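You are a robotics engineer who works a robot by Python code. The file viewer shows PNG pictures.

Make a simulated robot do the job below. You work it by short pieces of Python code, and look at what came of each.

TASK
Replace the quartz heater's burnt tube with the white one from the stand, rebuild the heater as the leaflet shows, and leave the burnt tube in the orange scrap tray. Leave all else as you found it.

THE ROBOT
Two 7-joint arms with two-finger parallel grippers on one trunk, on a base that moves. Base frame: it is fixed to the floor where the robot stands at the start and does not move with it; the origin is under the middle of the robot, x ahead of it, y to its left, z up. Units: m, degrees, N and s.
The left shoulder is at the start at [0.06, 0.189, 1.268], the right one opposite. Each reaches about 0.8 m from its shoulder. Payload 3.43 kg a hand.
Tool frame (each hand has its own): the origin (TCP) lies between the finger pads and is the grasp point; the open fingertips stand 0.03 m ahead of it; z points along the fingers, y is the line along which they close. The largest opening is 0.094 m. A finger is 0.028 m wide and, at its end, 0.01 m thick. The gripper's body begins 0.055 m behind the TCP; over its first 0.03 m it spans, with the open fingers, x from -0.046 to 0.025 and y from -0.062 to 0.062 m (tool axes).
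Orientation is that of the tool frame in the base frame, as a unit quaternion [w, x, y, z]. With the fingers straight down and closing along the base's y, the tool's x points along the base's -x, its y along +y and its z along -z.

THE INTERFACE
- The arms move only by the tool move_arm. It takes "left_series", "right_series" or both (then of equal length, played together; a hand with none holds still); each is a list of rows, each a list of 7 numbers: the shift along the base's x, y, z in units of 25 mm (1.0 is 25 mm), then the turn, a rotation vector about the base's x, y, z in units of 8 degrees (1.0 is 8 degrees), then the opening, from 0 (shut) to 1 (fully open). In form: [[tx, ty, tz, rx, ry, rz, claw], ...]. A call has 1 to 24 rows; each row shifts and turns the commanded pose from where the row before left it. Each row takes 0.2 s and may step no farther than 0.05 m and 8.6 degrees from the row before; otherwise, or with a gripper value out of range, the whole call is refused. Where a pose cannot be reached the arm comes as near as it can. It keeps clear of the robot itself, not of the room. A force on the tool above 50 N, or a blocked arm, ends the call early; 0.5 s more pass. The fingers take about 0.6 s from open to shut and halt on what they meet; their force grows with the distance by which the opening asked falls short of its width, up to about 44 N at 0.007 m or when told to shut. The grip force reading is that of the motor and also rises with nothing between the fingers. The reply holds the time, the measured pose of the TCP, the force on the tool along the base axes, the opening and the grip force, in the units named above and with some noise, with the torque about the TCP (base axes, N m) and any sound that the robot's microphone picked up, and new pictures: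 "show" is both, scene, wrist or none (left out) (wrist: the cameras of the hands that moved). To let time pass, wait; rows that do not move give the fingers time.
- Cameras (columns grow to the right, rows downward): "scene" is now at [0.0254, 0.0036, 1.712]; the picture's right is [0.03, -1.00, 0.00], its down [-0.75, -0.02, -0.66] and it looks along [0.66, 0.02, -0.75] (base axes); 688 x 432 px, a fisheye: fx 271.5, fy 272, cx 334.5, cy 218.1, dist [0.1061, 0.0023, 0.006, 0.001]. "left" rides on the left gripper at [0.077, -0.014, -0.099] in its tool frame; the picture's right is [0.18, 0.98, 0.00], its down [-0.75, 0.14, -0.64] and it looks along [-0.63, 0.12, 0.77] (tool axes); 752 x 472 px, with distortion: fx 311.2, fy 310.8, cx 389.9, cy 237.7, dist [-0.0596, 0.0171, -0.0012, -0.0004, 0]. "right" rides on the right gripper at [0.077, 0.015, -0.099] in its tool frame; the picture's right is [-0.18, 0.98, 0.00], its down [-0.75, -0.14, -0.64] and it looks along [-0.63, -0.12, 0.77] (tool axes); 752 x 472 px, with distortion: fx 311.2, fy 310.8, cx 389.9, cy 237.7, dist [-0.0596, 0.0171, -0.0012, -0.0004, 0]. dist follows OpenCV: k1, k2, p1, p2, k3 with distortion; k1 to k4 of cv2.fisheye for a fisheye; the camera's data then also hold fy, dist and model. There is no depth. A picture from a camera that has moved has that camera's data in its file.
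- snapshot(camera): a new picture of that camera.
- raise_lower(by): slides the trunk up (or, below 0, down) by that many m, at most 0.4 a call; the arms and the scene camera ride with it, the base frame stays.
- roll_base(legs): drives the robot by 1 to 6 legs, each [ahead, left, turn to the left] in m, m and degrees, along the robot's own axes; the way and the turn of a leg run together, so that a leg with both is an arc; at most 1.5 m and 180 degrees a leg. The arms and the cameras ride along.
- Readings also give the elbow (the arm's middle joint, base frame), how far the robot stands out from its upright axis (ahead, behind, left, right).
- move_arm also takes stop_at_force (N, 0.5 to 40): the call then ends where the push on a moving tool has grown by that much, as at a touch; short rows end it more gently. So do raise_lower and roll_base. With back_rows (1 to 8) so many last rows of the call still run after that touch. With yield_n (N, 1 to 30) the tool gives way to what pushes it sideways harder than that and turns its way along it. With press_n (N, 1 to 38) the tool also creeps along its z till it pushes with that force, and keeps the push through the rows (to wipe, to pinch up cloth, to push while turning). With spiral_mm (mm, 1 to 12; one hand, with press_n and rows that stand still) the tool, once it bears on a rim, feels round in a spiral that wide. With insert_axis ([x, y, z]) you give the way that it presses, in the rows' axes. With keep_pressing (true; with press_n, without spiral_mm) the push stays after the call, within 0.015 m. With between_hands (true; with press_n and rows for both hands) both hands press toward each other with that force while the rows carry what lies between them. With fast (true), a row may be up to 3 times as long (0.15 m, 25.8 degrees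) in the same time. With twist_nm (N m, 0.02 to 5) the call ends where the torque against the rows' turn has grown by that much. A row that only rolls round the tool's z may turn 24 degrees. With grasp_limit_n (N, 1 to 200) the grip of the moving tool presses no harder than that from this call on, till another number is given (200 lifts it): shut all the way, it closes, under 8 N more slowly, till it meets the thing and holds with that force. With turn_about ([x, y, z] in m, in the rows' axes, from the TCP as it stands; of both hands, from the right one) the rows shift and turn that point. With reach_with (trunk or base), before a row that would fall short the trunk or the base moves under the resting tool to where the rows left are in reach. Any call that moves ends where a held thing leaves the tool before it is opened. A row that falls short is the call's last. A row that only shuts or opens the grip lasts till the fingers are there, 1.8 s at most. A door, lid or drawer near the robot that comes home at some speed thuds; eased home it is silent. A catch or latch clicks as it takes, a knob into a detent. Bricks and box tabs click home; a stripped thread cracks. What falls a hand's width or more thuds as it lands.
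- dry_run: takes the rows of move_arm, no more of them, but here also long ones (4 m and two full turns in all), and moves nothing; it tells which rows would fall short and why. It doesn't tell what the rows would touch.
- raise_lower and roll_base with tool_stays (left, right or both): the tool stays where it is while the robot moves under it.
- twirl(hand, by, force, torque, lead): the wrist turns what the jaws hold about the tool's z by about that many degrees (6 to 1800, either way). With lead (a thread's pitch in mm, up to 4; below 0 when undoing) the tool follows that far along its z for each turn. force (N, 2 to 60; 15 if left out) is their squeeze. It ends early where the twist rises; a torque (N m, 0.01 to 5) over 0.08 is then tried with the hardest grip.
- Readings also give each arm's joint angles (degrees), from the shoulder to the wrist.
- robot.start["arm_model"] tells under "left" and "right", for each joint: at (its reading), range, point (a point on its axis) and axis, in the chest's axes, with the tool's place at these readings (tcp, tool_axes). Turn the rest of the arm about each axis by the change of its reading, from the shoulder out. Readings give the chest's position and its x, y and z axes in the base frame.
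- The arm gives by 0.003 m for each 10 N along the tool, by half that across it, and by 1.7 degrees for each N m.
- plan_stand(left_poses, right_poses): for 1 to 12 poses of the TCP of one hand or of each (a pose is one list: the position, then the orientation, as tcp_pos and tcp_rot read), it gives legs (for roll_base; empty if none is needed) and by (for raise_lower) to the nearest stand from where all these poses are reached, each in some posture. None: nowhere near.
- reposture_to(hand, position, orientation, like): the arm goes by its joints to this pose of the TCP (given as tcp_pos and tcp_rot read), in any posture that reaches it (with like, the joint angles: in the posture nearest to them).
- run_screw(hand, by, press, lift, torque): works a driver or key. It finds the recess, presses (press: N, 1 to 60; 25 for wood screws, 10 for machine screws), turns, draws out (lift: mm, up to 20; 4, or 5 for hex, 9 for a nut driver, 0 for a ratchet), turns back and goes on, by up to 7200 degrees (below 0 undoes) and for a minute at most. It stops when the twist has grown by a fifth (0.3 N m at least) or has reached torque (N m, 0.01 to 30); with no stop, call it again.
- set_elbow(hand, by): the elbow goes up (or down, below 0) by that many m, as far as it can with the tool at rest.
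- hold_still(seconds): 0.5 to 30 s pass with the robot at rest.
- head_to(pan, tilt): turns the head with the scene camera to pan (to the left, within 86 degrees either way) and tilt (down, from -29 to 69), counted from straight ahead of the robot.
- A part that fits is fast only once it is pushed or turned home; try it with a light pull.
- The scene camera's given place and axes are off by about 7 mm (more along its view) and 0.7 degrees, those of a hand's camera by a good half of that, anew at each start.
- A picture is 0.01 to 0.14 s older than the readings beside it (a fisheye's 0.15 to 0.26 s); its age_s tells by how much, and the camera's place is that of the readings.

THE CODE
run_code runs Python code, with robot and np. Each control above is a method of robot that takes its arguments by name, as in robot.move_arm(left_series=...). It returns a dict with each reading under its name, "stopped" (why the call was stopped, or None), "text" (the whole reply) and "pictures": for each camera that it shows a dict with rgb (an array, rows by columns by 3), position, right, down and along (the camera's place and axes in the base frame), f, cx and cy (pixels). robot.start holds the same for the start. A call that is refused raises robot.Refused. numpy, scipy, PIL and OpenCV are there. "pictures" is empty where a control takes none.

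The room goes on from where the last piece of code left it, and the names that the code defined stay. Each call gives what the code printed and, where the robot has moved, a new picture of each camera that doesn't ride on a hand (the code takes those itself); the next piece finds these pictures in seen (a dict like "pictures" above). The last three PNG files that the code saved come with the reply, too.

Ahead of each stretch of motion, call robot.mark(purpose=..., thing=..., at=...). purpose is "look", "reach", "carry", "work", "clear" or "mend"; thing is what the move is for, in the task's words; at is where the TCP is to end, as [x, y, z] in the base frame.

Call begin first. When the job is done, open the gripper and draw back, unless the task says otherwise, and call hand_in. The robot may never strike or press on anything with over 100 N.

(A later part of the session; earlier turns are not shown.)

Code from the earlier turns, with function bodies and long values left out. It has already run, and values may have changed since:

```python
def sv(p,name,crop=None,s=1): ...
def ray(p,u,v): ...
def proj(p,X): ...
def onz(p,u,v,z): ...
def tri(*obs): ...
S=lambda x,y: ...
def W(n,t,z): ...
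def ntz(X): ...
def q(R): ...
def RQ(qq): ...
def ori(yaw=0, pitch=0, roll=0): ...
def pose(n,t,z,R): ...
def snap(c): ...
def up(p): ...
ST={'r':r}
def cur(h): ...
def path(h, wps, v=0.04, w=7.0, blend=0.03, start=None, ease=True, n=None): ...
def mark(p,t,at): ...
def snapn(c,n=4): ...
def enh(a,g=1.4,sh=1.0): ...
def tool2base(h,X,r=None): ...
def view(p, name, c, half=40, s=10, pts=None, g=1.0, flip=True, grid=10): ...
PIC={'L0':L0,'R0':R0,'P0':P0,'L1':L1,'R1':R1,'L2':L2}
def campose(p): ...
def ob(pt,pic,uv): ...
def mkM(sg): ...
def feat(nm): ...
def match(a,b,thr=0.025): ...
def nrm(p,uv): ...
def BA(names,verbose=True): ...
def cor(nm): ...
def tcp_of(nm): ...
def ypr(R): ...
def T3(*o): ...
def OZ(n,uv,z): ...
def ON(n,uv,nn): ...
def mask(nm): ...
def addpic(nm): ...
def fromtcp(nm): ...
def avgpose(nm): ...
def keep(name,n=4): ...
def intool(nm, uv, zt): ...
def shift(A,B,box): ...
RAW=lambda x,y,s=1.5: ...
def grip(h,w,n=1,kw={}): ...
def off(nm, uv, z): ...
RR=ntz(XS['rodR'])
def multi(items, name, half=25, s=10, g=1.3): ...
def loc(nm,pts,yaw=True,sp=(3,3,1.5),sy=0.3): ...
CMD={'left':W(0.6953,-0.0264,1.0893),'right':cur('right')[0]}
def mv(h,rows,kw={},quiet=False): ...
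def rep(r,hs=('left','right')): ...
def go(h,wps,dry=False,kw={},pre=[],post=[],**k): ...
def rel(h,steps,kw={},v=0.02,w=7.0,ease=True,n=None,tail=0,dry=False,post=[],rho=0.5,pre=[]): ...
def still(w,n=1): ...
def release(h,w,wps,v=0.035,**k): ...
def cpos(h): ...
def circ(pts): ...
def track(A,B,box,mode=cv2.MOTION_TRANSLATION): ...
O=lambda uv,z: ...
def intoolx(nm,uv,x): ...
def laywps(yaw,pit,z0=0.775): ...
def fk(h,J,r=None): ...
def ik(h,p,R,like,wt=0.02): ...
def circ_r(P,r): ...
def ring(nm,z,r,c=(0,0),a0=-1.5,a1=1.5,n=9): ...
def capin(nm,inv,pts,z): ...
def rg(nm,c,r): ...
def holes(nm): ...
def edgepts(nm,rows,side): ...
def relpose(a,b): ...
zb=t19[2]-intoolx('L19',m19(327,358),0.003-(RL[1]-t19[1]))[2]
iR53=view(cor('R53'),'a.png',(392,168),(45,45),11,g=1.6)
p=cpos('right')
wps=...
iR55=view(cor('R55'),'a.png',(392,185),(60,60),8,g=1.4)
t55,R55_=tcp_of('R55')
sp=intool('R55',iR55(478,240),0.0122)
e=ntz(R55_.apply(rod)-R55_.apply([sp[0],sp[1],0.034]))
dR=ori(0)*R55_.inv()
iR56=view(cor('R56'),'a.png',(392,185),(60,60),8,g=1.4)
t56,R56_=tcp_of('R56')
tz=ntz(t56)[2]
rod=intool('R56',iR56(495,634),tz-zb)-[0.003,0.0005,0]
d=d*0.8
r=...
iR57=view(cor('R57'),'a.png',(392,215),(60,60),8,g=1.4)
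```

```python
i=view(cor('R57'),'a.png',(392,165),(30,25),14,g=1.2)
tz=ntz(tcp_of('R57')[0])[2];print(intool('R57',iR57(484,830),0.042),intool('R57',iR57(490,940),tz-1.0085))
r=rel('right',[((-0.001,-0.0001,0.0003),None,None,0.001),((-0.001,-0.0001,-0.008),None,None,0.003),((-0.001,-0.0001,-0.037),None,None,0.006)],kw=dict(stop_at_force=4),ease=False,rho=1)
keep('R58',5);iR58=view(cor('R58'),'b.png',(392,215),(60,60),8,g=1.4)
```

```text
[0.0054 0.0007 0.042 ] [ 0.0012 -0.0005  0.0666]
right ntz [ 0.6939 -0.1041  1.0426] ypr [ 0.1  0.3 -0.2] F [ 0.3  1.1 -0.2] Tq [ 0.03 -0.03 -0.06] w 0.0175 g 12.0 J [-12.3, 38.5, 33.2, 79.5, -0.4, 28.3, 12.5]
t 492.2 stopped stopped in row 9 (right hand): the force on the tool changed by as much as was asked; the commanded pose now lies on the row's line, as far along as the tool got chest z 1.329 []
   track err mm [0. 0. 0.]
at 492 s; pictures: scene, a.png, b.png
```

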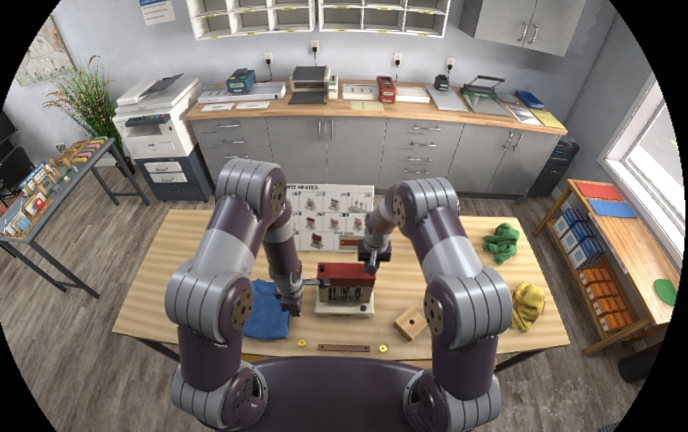

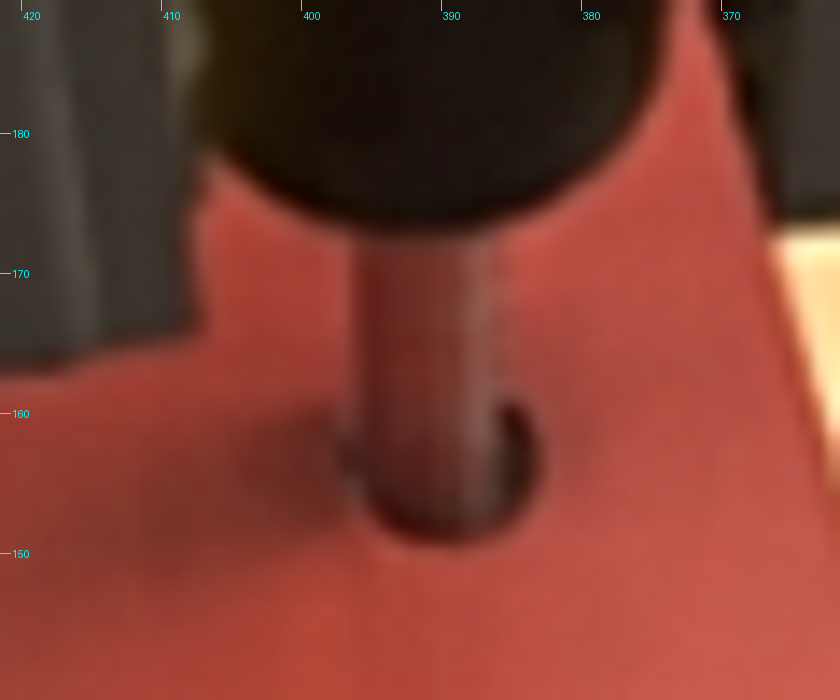

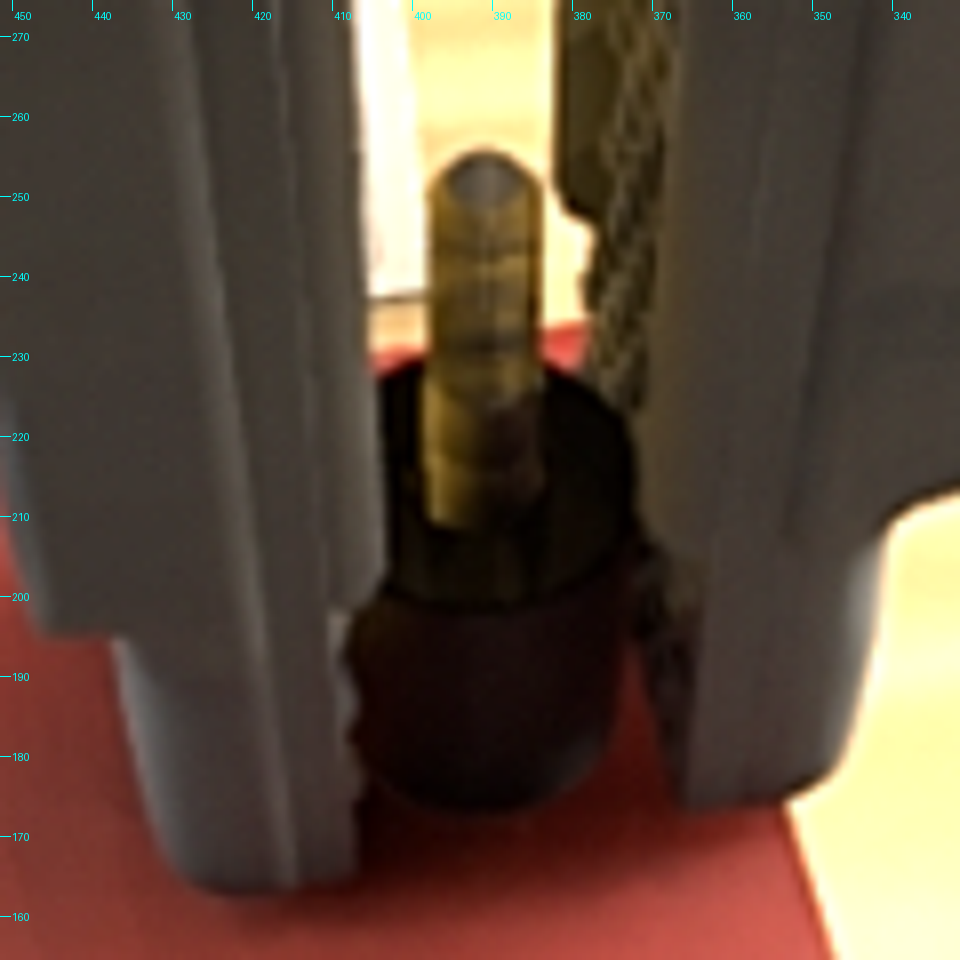

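```python
mark('clear','right spacer',(0.59,-0.24,1.09))
p=cpos('right')
release('right',0.033,[(p+[0,0,0.055],None,None,0.018),((0.655,-0.15,1.11),),((0.59,-0.24,1.09),None,0.042)])
CMD['left']=cur('left')[0]
mark('reach','handle',(0.5052,-0.034,0.8015))
wps=[((0.52,0.01,0.96),ori(89.8)),((0.5052,-0.034,0.90),None,0.04),((0.5052,-0.034,0.838),ori(89.8),0.04,0.025)]
go('left',wps+[((0.5052,-0.034,0.8015),),((0.51,-0.034,0.95),),((0.58,-0.034,1.08),),((0.693,-0.034,1.11),)],dry=True)
go('left',wps)
keep('L49',5);sv(up(PIC['L49']),'a.png',s=2)
```

```text
right ntz [ 0.5904 -0.2399  1.0912] ypr [-0.1  0.3 -0. ] F [-0.5  0.7 -0.4] Tq [ 0.03  0.   -0.01] w 0.0423 g 0.0 J [8.6, 14.8, 41.6, 105.1, 0.1, 18.1, -8.7]
t 495.1 stopped None chest z 1.3286 []
   track err mm [0.4 0.1 1.2]
21 every row is in reach
left ntz [ 0.5064 -0.0338  0.8399] ypr [89.9 -0.   0. ] F [ 0.8 -1.   0.7] Tq [0.02 0.03 0.02] w 0.0402 g 0.1 J [-44.3, 75.0, 23.8, 86.7, 0.3, -5.6, 134.0]
t 497.4 stopped None chest z 1.3346 []
   track err mm [1.2 0.2 1.9]
at 497 s; pictures: scene, a.png
```

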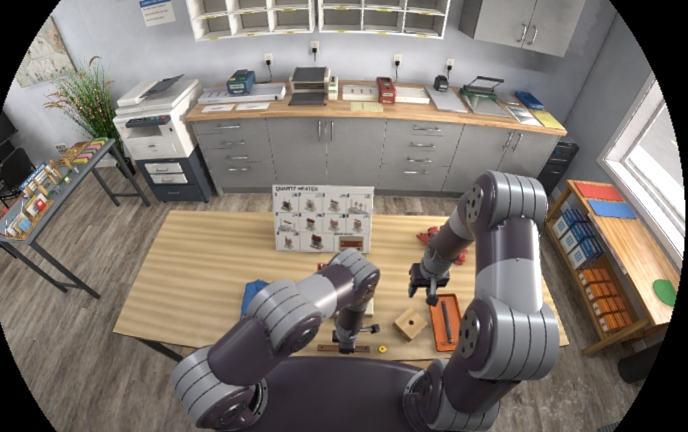

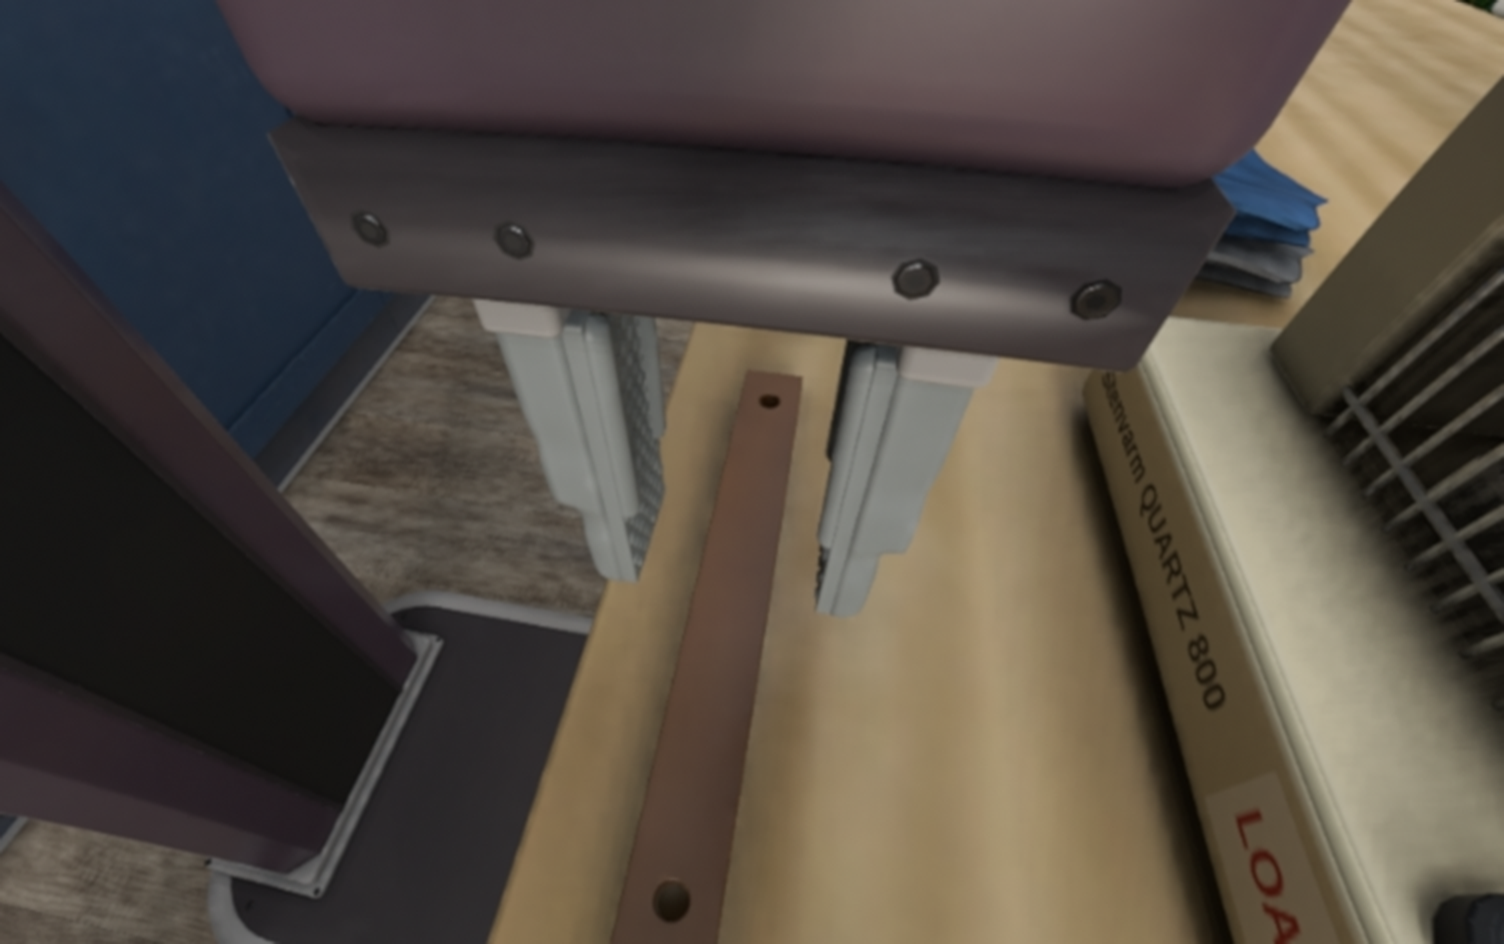

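```python
zh=0.7795
hf=OZ('L49',RAW(769,400,2),zh);hn=OZ('L49',RAW(671,900,2),zh);print(hf,hn,np.linalg.norm(hf-hn))
t,Rt=tcp_of('L49');u=(hf-hn)/np.linalg.norm(hf-hn);yw=90+np.degrees(np.arctan2(-u[0],u[1]))
d=hn+u*0.072-ntz(t);d[2]=0.8012-ST['r']['left_tcp_pos'][2];print(d,yw)
dR=ori(yw)*Rt.inv()
r=rel('left',[((d[0],d[1],-0.018),dR,0.036),(d,dR,0.031)],v=0.011,post=still(0,3),kw=dict(grasp_limit_n=25))
assert 0.02<r['left_gripper_width']<0.023
keep('L50',4);print(intool('L50',RAW(490,660),0.021))
mark('carry','handle',(0.6948,-0.0325,1.062))
p=cpos('left')
wps=[(p+[0,0,0.03],None,None,0.02),((0.51,-0.034,0.95),),((0.58,-0.033,1.085),),((0.66,-0.032,1.12),ori(90.55)),((0.6935,-0.031,1.112),None,None,0.02),((0.6935,-0.031,1.094),None,None,0.012)]
go('left',wps,dry=True);go('left',wps)
keep('L51',8);keep('R59',4);sv(up(PIC['L51']),'b.png',s=1.5);iL51=view(cor('L51'),'a.png',(421,32),(25,25),18,g=1.8)
c=proj(cor('R59'),W(RR[0],RR[1],1.055))[0];iR59=view(cor('R59'),'c.png',c+[50,-10],(100,50),7,g=1.3)
```

```text
[0.5051 0.051  0.7795] [ 0.5047 -0.105   0.7795] 0.15595976347538487
[-0.0015  0.0015 -0.0387] 89.84550824389127
left ntz [ 0.5047 -0.0335  0.8032] ypr [89.9  0.1  0.1] F [0.5 0.4 0.5] Tq [ 0.01 -0.   -0.01] w 0.0211 g 21.6 J [-44.2, 83.7, 23.1, 78.0, 1.0, -4.7, 133.3]
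t 500.1 stopped None chest z 1.342 []
   track err mm [ 0.4 -1.1  3. ]
[0.0707 0.0016 0.021 ]
16 every row is in reach
left ntz [ 0.694  -0.0323  1.0958] ypr [90.4 -0.  -0.2] F [-0.4  0.   0.1] Tq [-0.    0.02 -0.01] w 0.0211 g 21.6 J [-27.7, 49.9, 8.6, 84.7, -0.3, 36.6, 118.5]
t 503.8 stopped None chest z 1.342 []
   track err mm [ 0.5 -1.3  1.8]
at 504 s; pictures: scene, b.png, a.png, c.png
```

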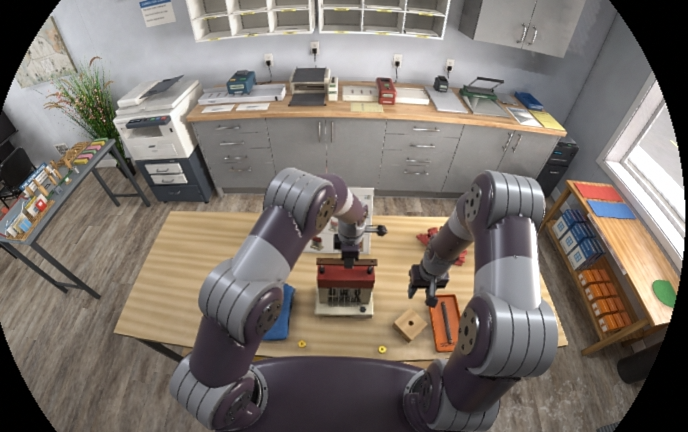

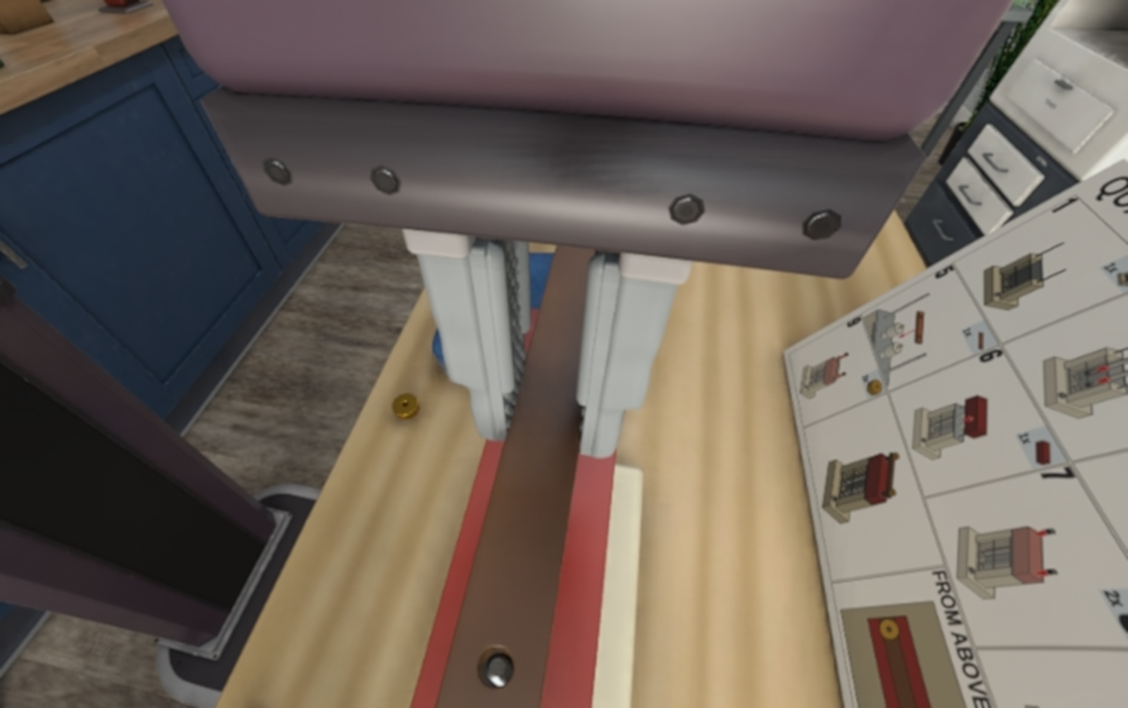

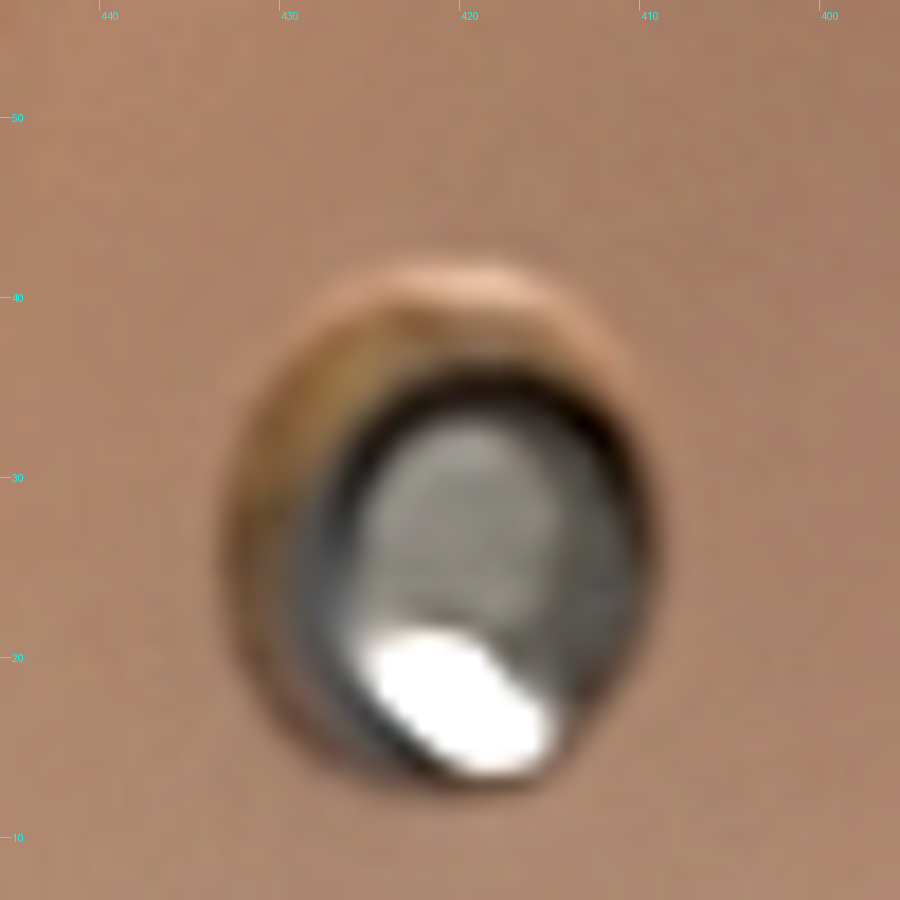

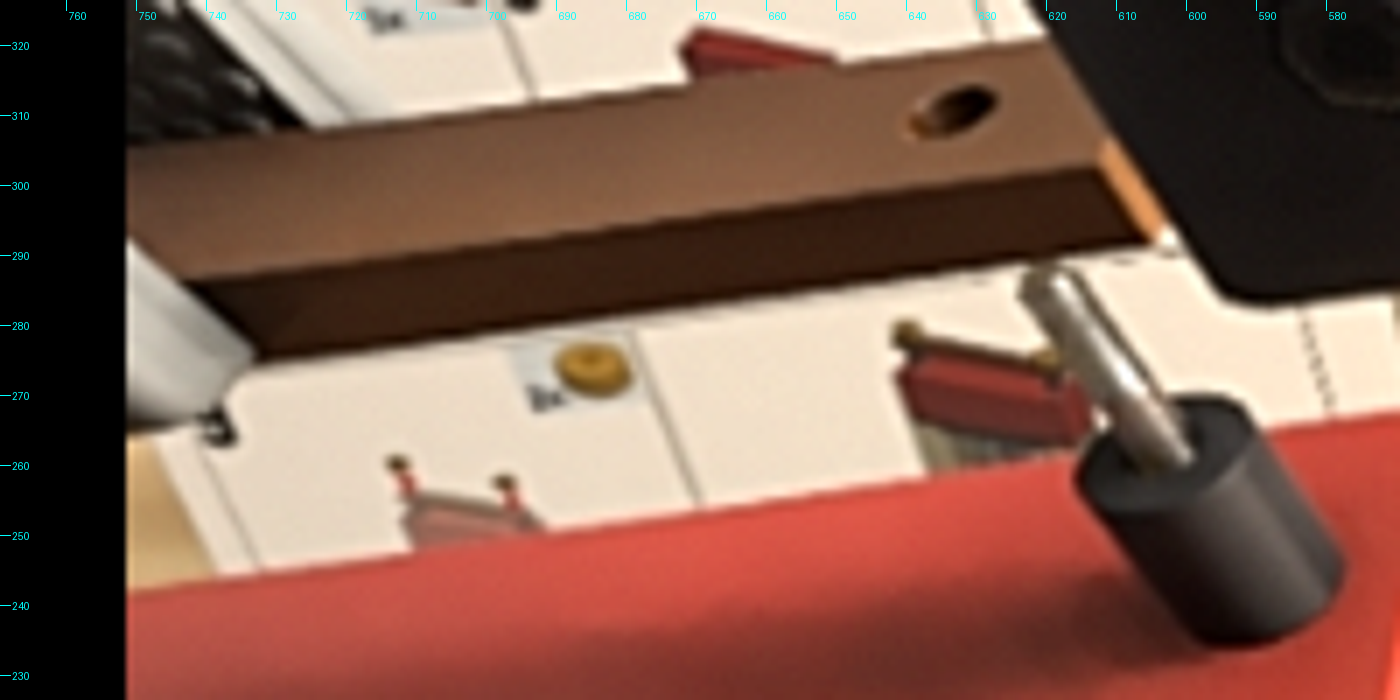

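```python
hole=intool('L51',iL51(442,535),0.0235);rod=intool('L51',iL51(458,522),0.0408);print(hole,rod,rod-hole)
def edges(nm,z,rows,guess):
    a=PIC[nm]['rgb'].astype(float);out=[]
    for v in rows:
        P=[]
        for sg in(-1,1):
            xs=np.linspace(-0.085,0.085,200);t_,R_=tcp_of(nm);uv=proj(cor(nm),[t_+R_.apply([x,sg*guess,z]) for x in xs]);u0=int(round(np.interp(v,uv[::-1,1],uv[::-1,0])))
            seg=a[v-1:v+2,u0-4:u0+5].mean(0);g=np.linalg.norm(np.diff(seg,axis=0),axis=1)**3;u=u0-4+0.5+(g*np.arange(8)).sum()/g.sum();P.append(intool(nm,(u,v),z))
        out.append([(P[0][0]+P[1][0])/2,(P[0][1]+P[1][1])/2,P[1][1]-P[0][1]])
    return (np.array(out)*1e3).round(1).T
print(edges('L51',0.0235,[10,60,110,150,280,295,300],0.0108));print(edges('L16',0.0205,[40,60,110,150,280,295,300],0.0108))
for nm in('L51','L16'):
    try: loc(nm,relpose('L14',nm))
    except Exception as ex: print(ex)
loc('L23',relpose('L14','L23'))
```

```text
3 -0.  -0.3 -0.  -0.1  0.
 -0.1  0.  -0.2 -0.1 -0.   0.  -0.2 -0.2 -0.2 -0.2 -0.1  0.   0.   0.
  0.   0.  -0.1  0.1 -0.3 -0.3 -0.1 -1.3 -0.  -0.  -0.  -0.  -0.2 -0.
 -0.1 -0.  -0.3  0.   0.2  0.2 -0.2  0.1 -0.2  0.1  0.   0.1  0.   0.1
  0.2  0.   0.1 -0.   0.1 -0.  -0.  -0.1 -0.  -0.1  0.2  0.1  0.2  0.1
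  0.1  0.1  0.1  0.3 -0.1  0.1 -0.1 -0.1 -0.1  0.1  0.1  0.   0.   0.
  0.   0.  -0.   0.1  0.   0.2  0.   0.2 -0.2 -0.1 -0.   0.1  0.4 -0.1
 -0.2  0.  -0.   0.3 -0.   0.3  0.   0.2 -0.1 -0.1 -0.2 -0.1 -0.2 -0.1
 -0.  -0.1 -0.2 -0.1  0.   0.2  0.   0.2  0.1  0.1 -0.1 -0.  -0.1 -0.2
 -0.3 -0.   0.3 -0.   0.3 -0.3  0.3 -0.3  0.1 -0.  -0.   0.3  0.1 -0.1
  0.1 -0.1 -0.2 -0.1 -0.  -0.1 -0.2 -0.  -0.1  0.2  0.   0.   0.   0.
 -0.3 -0.4  0.  -0.   0.  -0.  -0.4  0.5  0.2  0.1  0.   0.1  0.3  0.5
 -0.   0.1 -0.   0.1 -0.   0.2 -0.1  0.  -0.1  0.   0.1 -0.1  0.1 -0.1
 -0.   0.2 -0.1  0.2 -0.3  0.  -0.2  0.2  0.1  0.   0.  -0.1 -0.1 -0.1
 -0.   0.2  0.2 -0.2  0.2 -0.2 -0.1  0.1  0.6 -0.3 -0.2  0.3 -0.2  0.5
 -0.1  0.   0.2  0.  -0.1 -0.  -0.1  0.3  0.2 -0.3  0.3 -0.2  0.   0.6
 -0.1  0.  -0.1  0.  -0.   0.1  0.3  0.5  0.2  0.3  0.2 -0.4 -0.   0.1
 -0.  -0.1 -0.   0.1 -0.2  0.7 -0.2  0.7  0.9  0.6  0.1  0.1  0.   0.9
  0.3 -0.4 -0.1  0.1 -0.7  0.5  0.   0.4  0.2  0.2 -0.   0.   0.1 -0.5
 -0.6  0.3 -0.1  0.  -0.   0.1 -0.   0.1 -0.3 -0.2 -0.3 -0.2 -0.1 -0.2
  0.2  0.3 -0.3 -0.  -0.3 -0.2  0.1  0.1  0.1  0.1  0.1 -0.6 -0.1 -0.2
  0.   0.1 -0.2 -0.1 -0.1 -0.  -0.1 -0.  -0.2  0.3  0.4  0.  -0.2  0.3
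 -0.2  0.5  0.4  0.8] tcp [ 0.6946 -0.0318  1.0963] ypr [90.2932  0.04   -0.16  ]
loc L16 corr mm/deg [ 0.59 -0.27 -0.01 -0.06] res px [-2.  -2.8  0.1 -0.   0.1  0.   0.1  0.   0.1  0.1  0.   0.1  0.   0.1
  0.1  0.2  0.1  0.1  0.1  0.1 -0.   0.1 -0.1  0.1 -0.1  0.1 -0.  -0.1
  0.4  0.3  0.1  0.1  0.1  1.1  0.2  0.6  0.3 -0.   0.1  0.   0.2  0.1
 -0.1 -0.3  0.   0.   0.   0.   0.2  0.1 -0.6  0.1 -0.1 -0.1 -0.1 -0.1
 -0.  -0.  -0.1 -0.1  0.1  0.  -0.2 -0.  -0.3 -0.3 -0.1 -0.2 -0.1 -0.2
 -0.1 -0.2 -0.   0.   0.  -0.   0.2 -0.4  0.   0.   0.1  0.1  0.   0.1
 -0.  -0.1  0.1  0.2  0.2  0.7  0.2  0.3 -0.   0.1 -0.2  0.1 -0.   0.2
 -0.1  0.3 -0.2 -0.2  0.1  0.1 -0.   0.2  0.2  0.1 -0.1  0.1 -0.1  0.2
 -0.   0.  -0.1 -0.   0.   0.  -0.7 -0.  -0.2  0.  -0.1  0.1 -0.  -0.
  0.2 -0.3 -0.   0.  -0.   0.   0.1 -0.1 -0.   0.  -0.   0.1  0.4  0.1
 -0.   0.1 -0.  -0.1 -0.1  0.  -0.1 -0.   0.1 -0.1  0.   0.   0.2  0.
 -0.1 -0.1 -0.1  0.2 -0.2  0.5  0.3  0.6  0.1  0.4  0.  -0.1 -0.2 -0.3
 -0.2 -0.3 -0.   0.  -0.2  0.1  0.3 -0.2 -0.1  0.   0.1  0.3  0.1  0.1
  0.2  0.2 -0.   0.1 -0.1  0.1 -0.   0.1 -0.   0.1  0.   0.1 -0.7  0.4
 -1.7 -1.  -0.1 -0.3 -0.   0.1  0.   0.1  0.2  0.1 -0.2  0.1  0.3  0.2
  0.4 -0.2 -0.1 -0.1 -0.2 -0.1  0.   0.2  0.   0.2  0.1  0.2  0.1  0.2
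 -0.2  0.1 -0.1  0.1  0.1  0.3 -0.3 -0.1  0.1  0.1  0.   0.  -0.1 -0.7
 -0.  -0.  -0.  -0.3 -0.   0.   0.6  0.4  0.1 -0.1 -0.1 -0.1 -0.2 -0.1
 -0.   0.  -0.6 -1.7 -0.   0.4 -0.   0.2  0.1  0.3  0.1  0.   0.1 -0.
 -0.2  0.1 -0.2 -0.  -0.2 -0.  -0.2 -0.   0.1  0.1 -0.  -0.  -0.1 -0.1
 -0.1 -0.1  0.5 -0.2  0.2  0.3  0.6  0.7  0.6  0.7 -0.   0.1 -0.1  0.
  0.2  0.1  0.3  0.2 -0.  -0.1  0.  -0.7 -0.1  0.  -0.1  0.  -0.1  0.
 -0.1 -0.1 -0.1 -0.   0.2  0.   0.2  0.   0.1 -0.2  0.1 -0.   0.1  0.3
  0.2 -0.   0.1 -0.  -0.1 -0.1 -0.1  0.   0.   0.3  1.6 -0.5 -0.1  0.1
 -0.  -0.  -0.1 -0.  -0.1 -0.1 -0.1 -0.1 -0.1 -0.1 -0.2 -0.1  0.1  0.3
  0.  -0.   0.   0.1 -0.2 -0.4 -0.   0.1  0.2  0.1 -1.  -0.4  0.2 -0.1
 -0.5 -0.2 -0.1 -0.  -0.1 -0.  -0.1 -0.  -0.1  0.   0.5 -0.6 -0.6 -0.7
 -0.1 -0.1 -0.2  0.1  0.1  0.  -0.2  0.2 -0.2  0.2  0.   0.3  0.   0.3
 -0.2  0.   0.1  0.1 -0.2 -0.  -0.  -0.   0.1  0.3  0.1  0.3  0.  -0.
  0.7  2.4  2.6 -0.  -0.1 -0.  -0.1 -0.   0.1 -0.   0.2 -0.1 -0.6 -1.6
  0.3  0.1  0.3 -0.   0.3 -0.   0.2  0.1 -0.  -0.1 -0.1  0.  -0.4 -0.1
 -0.1 -0.2 -0.1 -0.  -0.   0.1 -0.4  0.2 -0.4  0.2  0.2 -0.   0.2 -0.4
 -0.2  0.3  0.  -0.1 -0.4 -0.1 -0.1  0.1 -0.1  0.1 -0.1  0.1 -0.2  0.1
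  0.   0.   0.3 -0.2 -0.2 -0.  -0.2 -0.  -0.1  0.2  0.9 -0.3  0.4 -0.2
 -0.2  0.9 -0.1 -0.2  0.   0.2 -0.4  0.3 -0.5 -0.5  0.4 -0.1  0.1  0.1
 -0.2 -0.  -0.1  0.3 -0.  -0.1 -0.3  0.4 -0.3  0.4  0.1  0.7  0.1  0.
 -0.   0.8  0.5 -0.9  0.  -0.  -0.3  0.2  0.1 -0.   0.2 -0.  -0.3 -0.2
 -0.1 -0.7 -0.1 -0.   0.   0.2  0.   0.2 -0.  -0.1  0.2  0.1 -0.  -0.1
 -0.  -0.1 -0.4 -0.2 -0.2 -0.1  0.1 -0.1  0.1  0.  -0.1 -0.2  5.1 -1.
 -0.2 -0.2  0.1 -0.1  0.1 -0.1 -0.  -0.3 -0.2 -0.  -0.5  0.6 -0.2 -0.1
 -0.3  0.1 -0.1 -0.   0.1 -0.  -0.2 -0.3  0.3 -0.3 -0.3  0.1 -0.3  0.1
  0.2  0.  -0.2  0.1 -0.2 -1.8  1.5 -0.7 -0.2  0.2  0.3  0.6 -0.8  1.
 -0.3  0.1 -0.5  0.2 -0.   0.2 -0.2 -0.2  0.3 -1.7 -0.6 -0.6 -0.3 -0.
  1.  -1.5] tcp [ 0.6931 -0.0233  1.0945] ypr [90.6837 -0.07    0.11  ]
loc L23 corr mm/deg [ 0.19  0.36  0.81 -0.07] res px [-0.   0.2  0.1  0.1 -0.2  0.4  0.1  0.   0.2  0.1  0.1 -0.   0.1 -0.1
 -0.  -0.  -0.1 -0.1 -0.1 -0.   0.1 -0.1  0.2  0.1  0.3 -0.4  0.1  0.
  0.1 -0.1 -0.4 -0.2 -0.  -0.1  0.2  0.1  0.3 -0.1  0.2 -0.2  0.  -0.1
  0.  -0.1 -0.8 -0.6  0.  -0.   0.  -0.   0.1 -0.   0.4  0.2 -0.2 -0.2
 -0.2 -0.4 -0.2 -0.4  0.3 -0.2 -0.2  0.1  0.1 -0.1  0.7 -1.4 -0.1 -0.
  0.  -0.1  0.2  0.4  0.3 -0.1 -0.2 -0.  -0.   0.1 -0.  -0.   0.1 -0.2
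 -0.2 -0.2  0.1 -0.1  0.   0.1  0.2  0.1 -0.1  0.1  0.3  0.1 -0.1  0.3
 -0.   0.   0.2 -0.1  0.1 -0.1  0.1 -0.1 -0.   0.1 -0.1 -0.1  0.   0.1
  0.   0.1 -0.1 -0.   0.1 -0.2 -0.1 -0.   0.1  0.1  0.1 -0.   0.  -0.
  0.2 -0.   0.1  0.   0.6 -0.3 -0.3  0.1  0.1  0.2 -0.   0.2  0.1  0.3
  0.   0.   0.  -0.1 -0.2 -0.2 -0.2 -0.2  0.   0.1 -0.3  0.2  0.1  0.1
  0.2  0.5  0.   0.1 -0.   0.  -0.1  0.2 -0.1  0.   0.   0.3  0.   0.3
  0.1  0.1 -0.   0.6  0.1 -0.2 -0.  -0.1 -0.1  0.2  0.2  0.2  0.2  0.1
 -0.3  0.  -0.7 -0.8  0.4 -0.2  0.1 -0.1 -0.4 -0.5 -0.1 -0.2  0.1  0.2
  0.1  0.2  0.2  0.2  0.2  0.2 -0.1 -0.1 -0.   0.   0.  -0.1  1.1  0.3
  0.2 -0.1  0.2  0.1  0.1  0.1  1.1 -0.2 -1.1 -0.9 -0.3 -0.7 -0.1 -0.2
 -0.2  0.3 -0.1  0.1 -0.1  0.1 -0.1  0.1 -0.   0.1  1.2  0.8  0.2  0.2
 -0.  -0.1 -0.1 -0.   0.1  0.1  0.1  0.1 -0.   0.1  0.1 -0.   0.1 -0.
  0.   0.   0.   0.  -0.1  0.1 -0.1  0.   0.  -0.1 -0.  -0.1  0.  -0.2
 -0.1 -0.  -0.1 -0.   0.1  0.1  0.  -0.   0.3  0.   0.2  0.2  0.3 -0.1
 -0.  -0.3 -0.1  0.1 -0.1  0.1 -0.   0.  -0.1 -0.   0.1  0.1 -0.2  0.1
  0.1  0.   0.1  0.  -1.2  0.5  0.  -0.  -0.   0.   0.1 -0.   0.3 -0.1
  0.3 -0.1  0.1 -0.2 -0.2 -0.  -0.1  0.  -0.   0.1  0.4 -0.4 -0.  -0.1
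 -0.  -0.1 -0.3  0.2  0.1  0.1 -0.1 -0.  -0.2  0.  -0.1 -0.  -0.1 -0.
 -0.   0.2 -0.1 -0.3  0.2  0.3  0.2  0.3  0.1  0.3 -0.   0.2  0.2  0.1
  0.2  0.1 -0.2 -0.4 -0.2 -0.4 -0.1  0.1 -0.1  0.3 -0.9  0.4  0.1  0.1
  0.2  0.1  0.2  0.1  0.5 -0.5  0.7  0.3 -0.   0.1 -0.   0.1 -0.1 -0.1
 -0.1 -0.1 -0.1 -0.1  0.5 -0.7 -0.1 -0.4  0.3  0.2 -0.   0.1 -0.5 -0.2
 -0.1  0.2 -0.   0.1 -1.5  1.  -1.5  1.   0.3  0.1 -0.1  0.1 -0.1  0.1
  0.1 -0.2 -0.   0.1  0.1  0.1  0.1  0.1 -1.  -2.4 -0.1 -0.2 -0.6  0.1
 -4.2  2.1  0.2 -0.2  0.2  0.1 -0.6 -0.8  0.2 -0.   0.2  0.1 -0.3 -0.5
 -0.2  0.  -0.3  0.3 -0.2  0.   0.2  0.1 -0.2  0.1  0.   0.   0.1 -0.
  0.3 -0.5 -0.2 -0.1 -0.   0.  -0.3 -0.2  0.  -0.   0.  -0.  -0.2  0.1
  0.1  0.4 -0.4  0.2 -0.1  0.2  0.  -0.  -0.3 -0.  -0.3 -0.   0.1 -0.1
  0.3  0.2  0.  -0.5  0.1  0.6  0.2  0.2  0.2  0.2  0.1  0.1 -0.2 -0.
  0.1  0.1 -0.3  0.1  0.   0.1 -0.2  0.1  0.   0.   0.   0.   0.7  0.4
  0.1  0.3  0.1  0.3  0.1  0.3  0.   0.1  0.1  0.3  0.1 -0.1 -0.1  0.1
 -0.  -0.4 -0.1  0.   0.2  0.2  0.  -0.2  0.2 -0.7 -0.6  0.3 -0.2  0.2
 -0.2  0.2 -0.1 -0.3  0.1 -0.1  0.1 -0.1 -0.4 -0.3 -0.4 -0.3  0.4 -0.4
 -0.   0.  -0.7 -0.   0.3 -0.2 -0.   0.2  0.3  0.2 -0.2 -0.5  0.2  0.
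  0.3 -0.3 -0.1 -0.   0.1 -0.3 -0.2  0.2  0.2  0.2 -0.1  0.3  0.   0.
  0.3 -0.4 -0.1  0.2 -0.   0.  -0.   0.2  0.4  3.6 -0.1  0.1 -0.3 -0.5
 -0.4  0.5  0.5  1.   0.3 -0.1 -0.4  0.8 -0.4  0.8  4.7 -1.9 -0.5  0.1
  3.4 -1.3 -0.1  0.2 -0.4  0.1  0.   0.1 -0.  -0.2 -0.8 -1.  -1.3 -1.4
  0.   0. ] tcp [ 0.6931 -0.0237  1.0872] ypr [90.414  0.07   0.13 ]
at 504 s; pictures: none, as the robot has not moved
```

```python
print(hole, rod, np.array(rod)-np.array(hole))
import inspect
print(cpos('left'), cpos('right'))
```

```text
[0.0716 0.0003 0.0235] [0.0701 0.0018 0.0408] [-0.0015  0.0015  0.0173]
[ 0.6935 -0.031   1.094 ] [ 0.59 -0.24  1.09]
at 504 s; pictures: none, as the robot has not moved
```

```python
keep('L52',4); keep('R60',4)
sv(up(PIC['L52']),'a.png',s=1.5)
sv(up(PIC['R60']),'b.png',s=1.5)
print(ntz(tcp_of('L52')[0]), ypr(tcp_of('L52')[1]) if True else '')
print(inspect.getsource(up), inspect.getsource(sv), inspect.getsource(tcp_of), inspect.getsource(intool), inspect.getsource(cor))
```

```text
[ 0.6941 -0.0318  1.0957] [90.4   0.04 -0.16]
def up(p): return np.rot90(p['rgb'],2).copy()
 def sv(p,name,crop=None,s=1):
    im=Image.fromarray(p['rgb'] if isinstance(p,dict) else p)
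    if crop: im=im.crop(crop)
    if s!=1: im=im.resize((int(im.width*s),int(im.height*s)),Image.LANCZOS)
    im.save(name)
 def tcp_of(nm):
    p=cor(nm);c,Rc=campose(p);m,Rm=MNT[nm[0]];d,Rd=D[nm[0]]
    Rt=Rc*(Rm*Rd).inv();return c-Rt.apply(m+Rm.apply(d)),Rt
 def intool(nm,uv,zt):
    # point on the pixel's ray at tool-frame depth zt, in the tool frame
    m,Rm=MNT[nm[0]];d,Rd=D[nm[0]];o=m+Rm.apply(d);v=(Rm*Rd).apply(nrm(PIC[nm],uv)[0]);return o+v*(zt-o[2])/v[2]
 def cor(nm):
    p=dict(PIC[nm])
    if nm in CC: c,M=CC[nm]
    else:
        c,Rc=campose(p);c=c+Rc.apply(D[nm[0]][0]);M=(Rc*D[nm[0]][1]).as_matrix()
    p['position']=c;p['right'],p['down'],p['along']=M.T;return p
at 504 s; pictures: a.png, b.png
```

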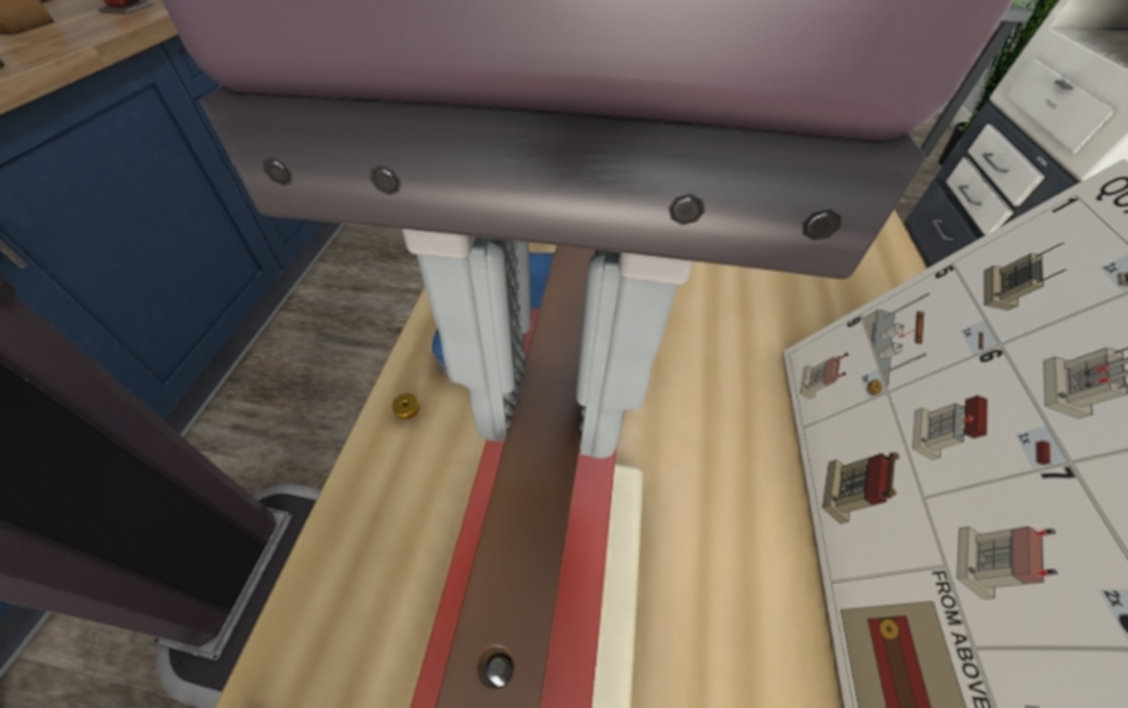

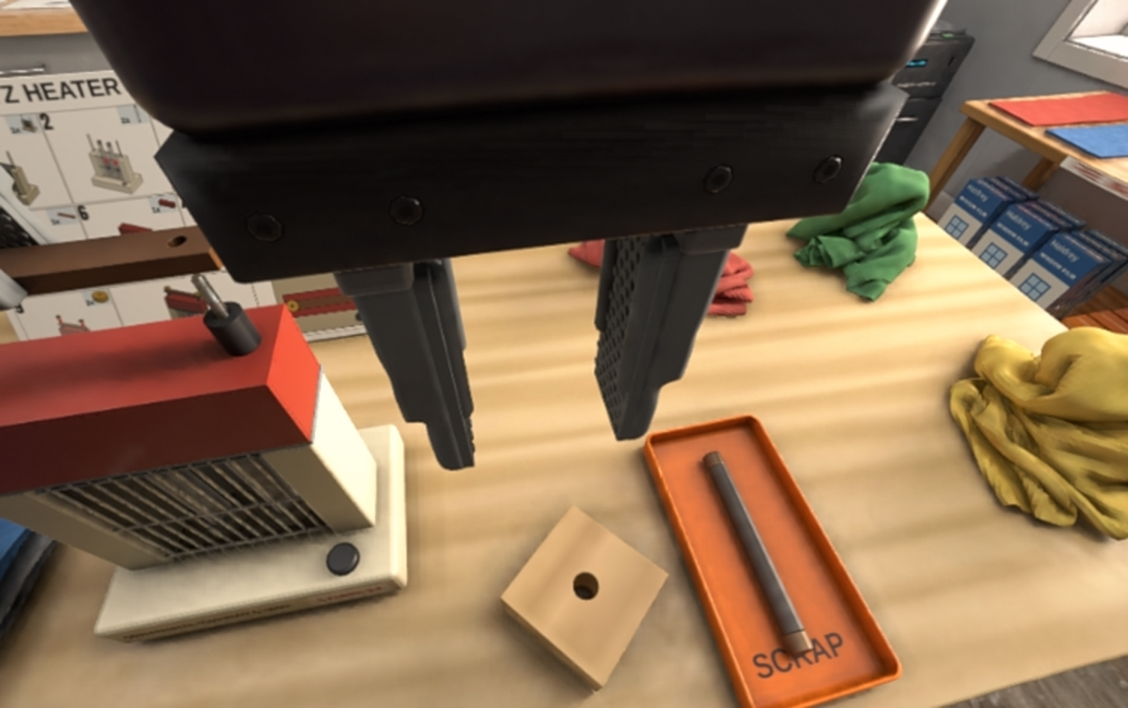

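```python
c=RAW(496,667)
print(c)
inv=view(cor('L52'),'a.png',c,24,16,g=1.0)
inv2=view(cor('R60'),'b.png',RAW(200,280),60,7,g=1.0)
```

```text
(420.8333333333333, 26.833333333333314)
at 504 s; pictures: a.png, b.png
```

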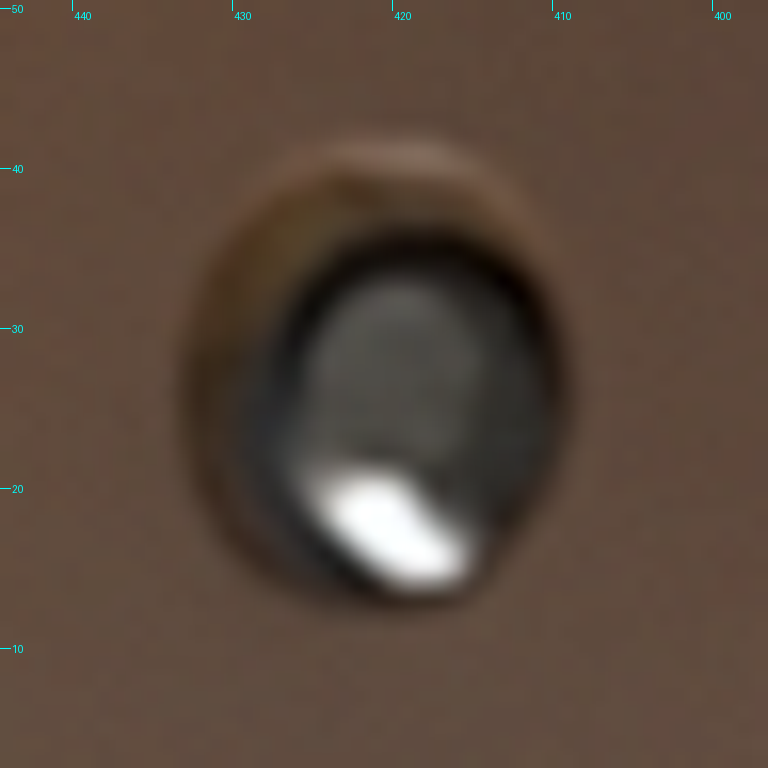

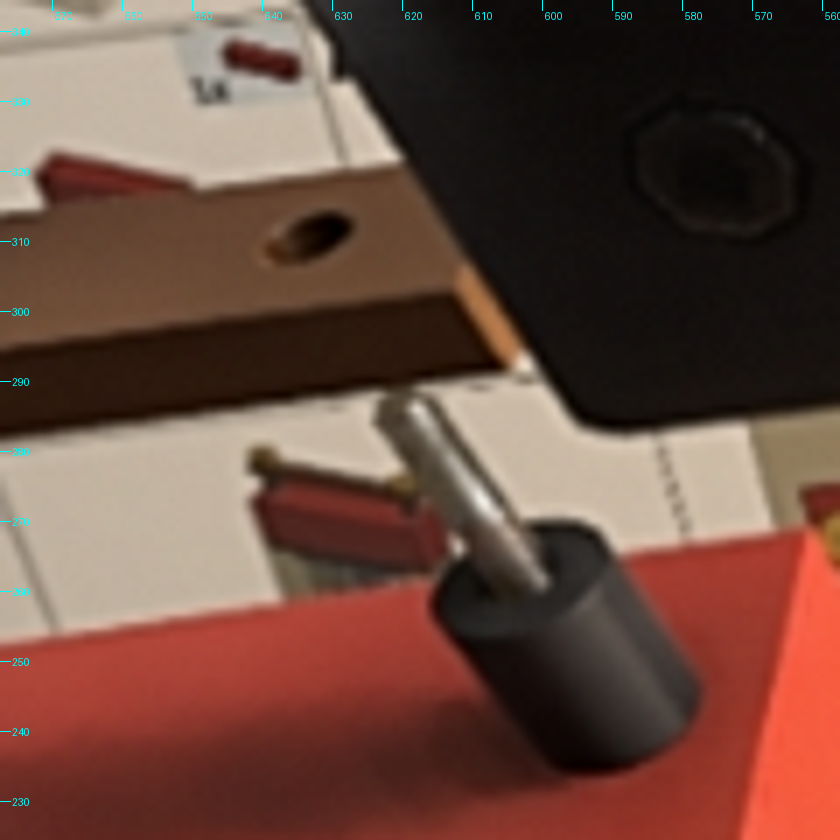

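```python
h_=intool('L52',inv(378,375),0.0235); r_=intool('L52',inv(395,375),0.0407)
print(h_, r_, (r_-h_)*1e3)
hb=intool('L52',inv(412,415),0.0335); print('bottom of hole',hb)
print('rod by OZ',OZ('L52',inv(395,375),1.055),'hole',OZ('L52',inv(378,375),1.0722))
print('right cam: hole',OZ('R60',inv2(310,236),1.0722),'rod',OZ('R60',inv2(400,405),1.055))
keep('P6',4)
sv(PIC['P6'],'a.png',crop=(200,100,440,300),s=4)
```

```text
[0.0715 0.0003 0.0235] [0.0702 0.0016 0.0407] [-1.3046  1.3585 17.2   ]
bottom of hole [0.0714 0.0004 0.0335]
rod by OZ [ 0.6931 -0.102   1.055 ] hole [ 0.6944 -0.1033  1.0722]
right cam: hole [ 0.6986 -0.1043  1.0722] rod [ 0.695  -0.1042  1.055 ]
at 504 s; pictures: a.png
```

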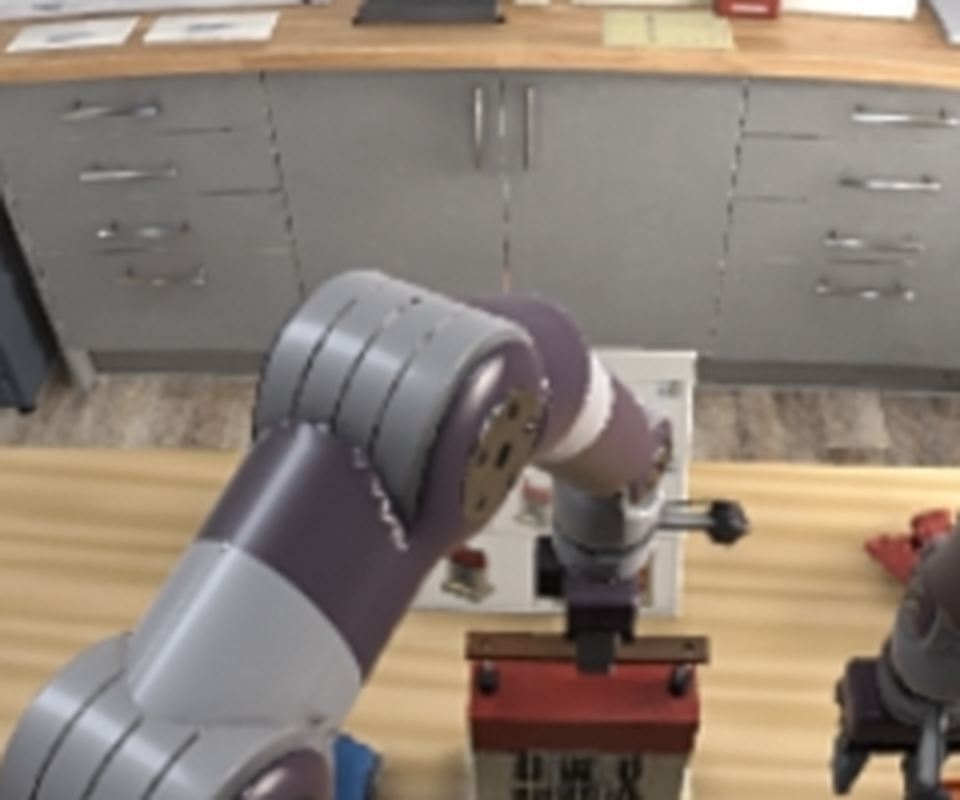

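```python
from scipy.spatial.transform import Rotation as Rot
dRz=Rot.from_euler('z',0.35,degrees=True)
r=rel('left',[((-0.0016,0.0011,-0.004),dRz,None)],v=0.006,kw=dict(stop_at_force=4))
keep('L53',4)
inv=view(cor('L53'),'a.png',c,24,16,g=1.0)
print(ntz(tcp_of('L53')[0]), ypr(tcp_of('L53')[1]))
```

```text
left ntz [ 0.6916 -0.0304  1.0917] ypr [90.4 -0.  -0.2] F [-0.6  0.8 -0.9] Tq [ 0.01  0.03 -0.01] w 0.0211 g 21.9 J [-27.8, 49.6, 9.0, 85.4, -0.3, 35.7, 118.6]
t 504.7 stopped None chest z 1.342 []
   track err mm [-0.5  0.2  0.8]
[ 0.6917 -0.0308  1.0924] [90.38  0.   -0.22]
at 505 s; pictures: scene, a.png
```

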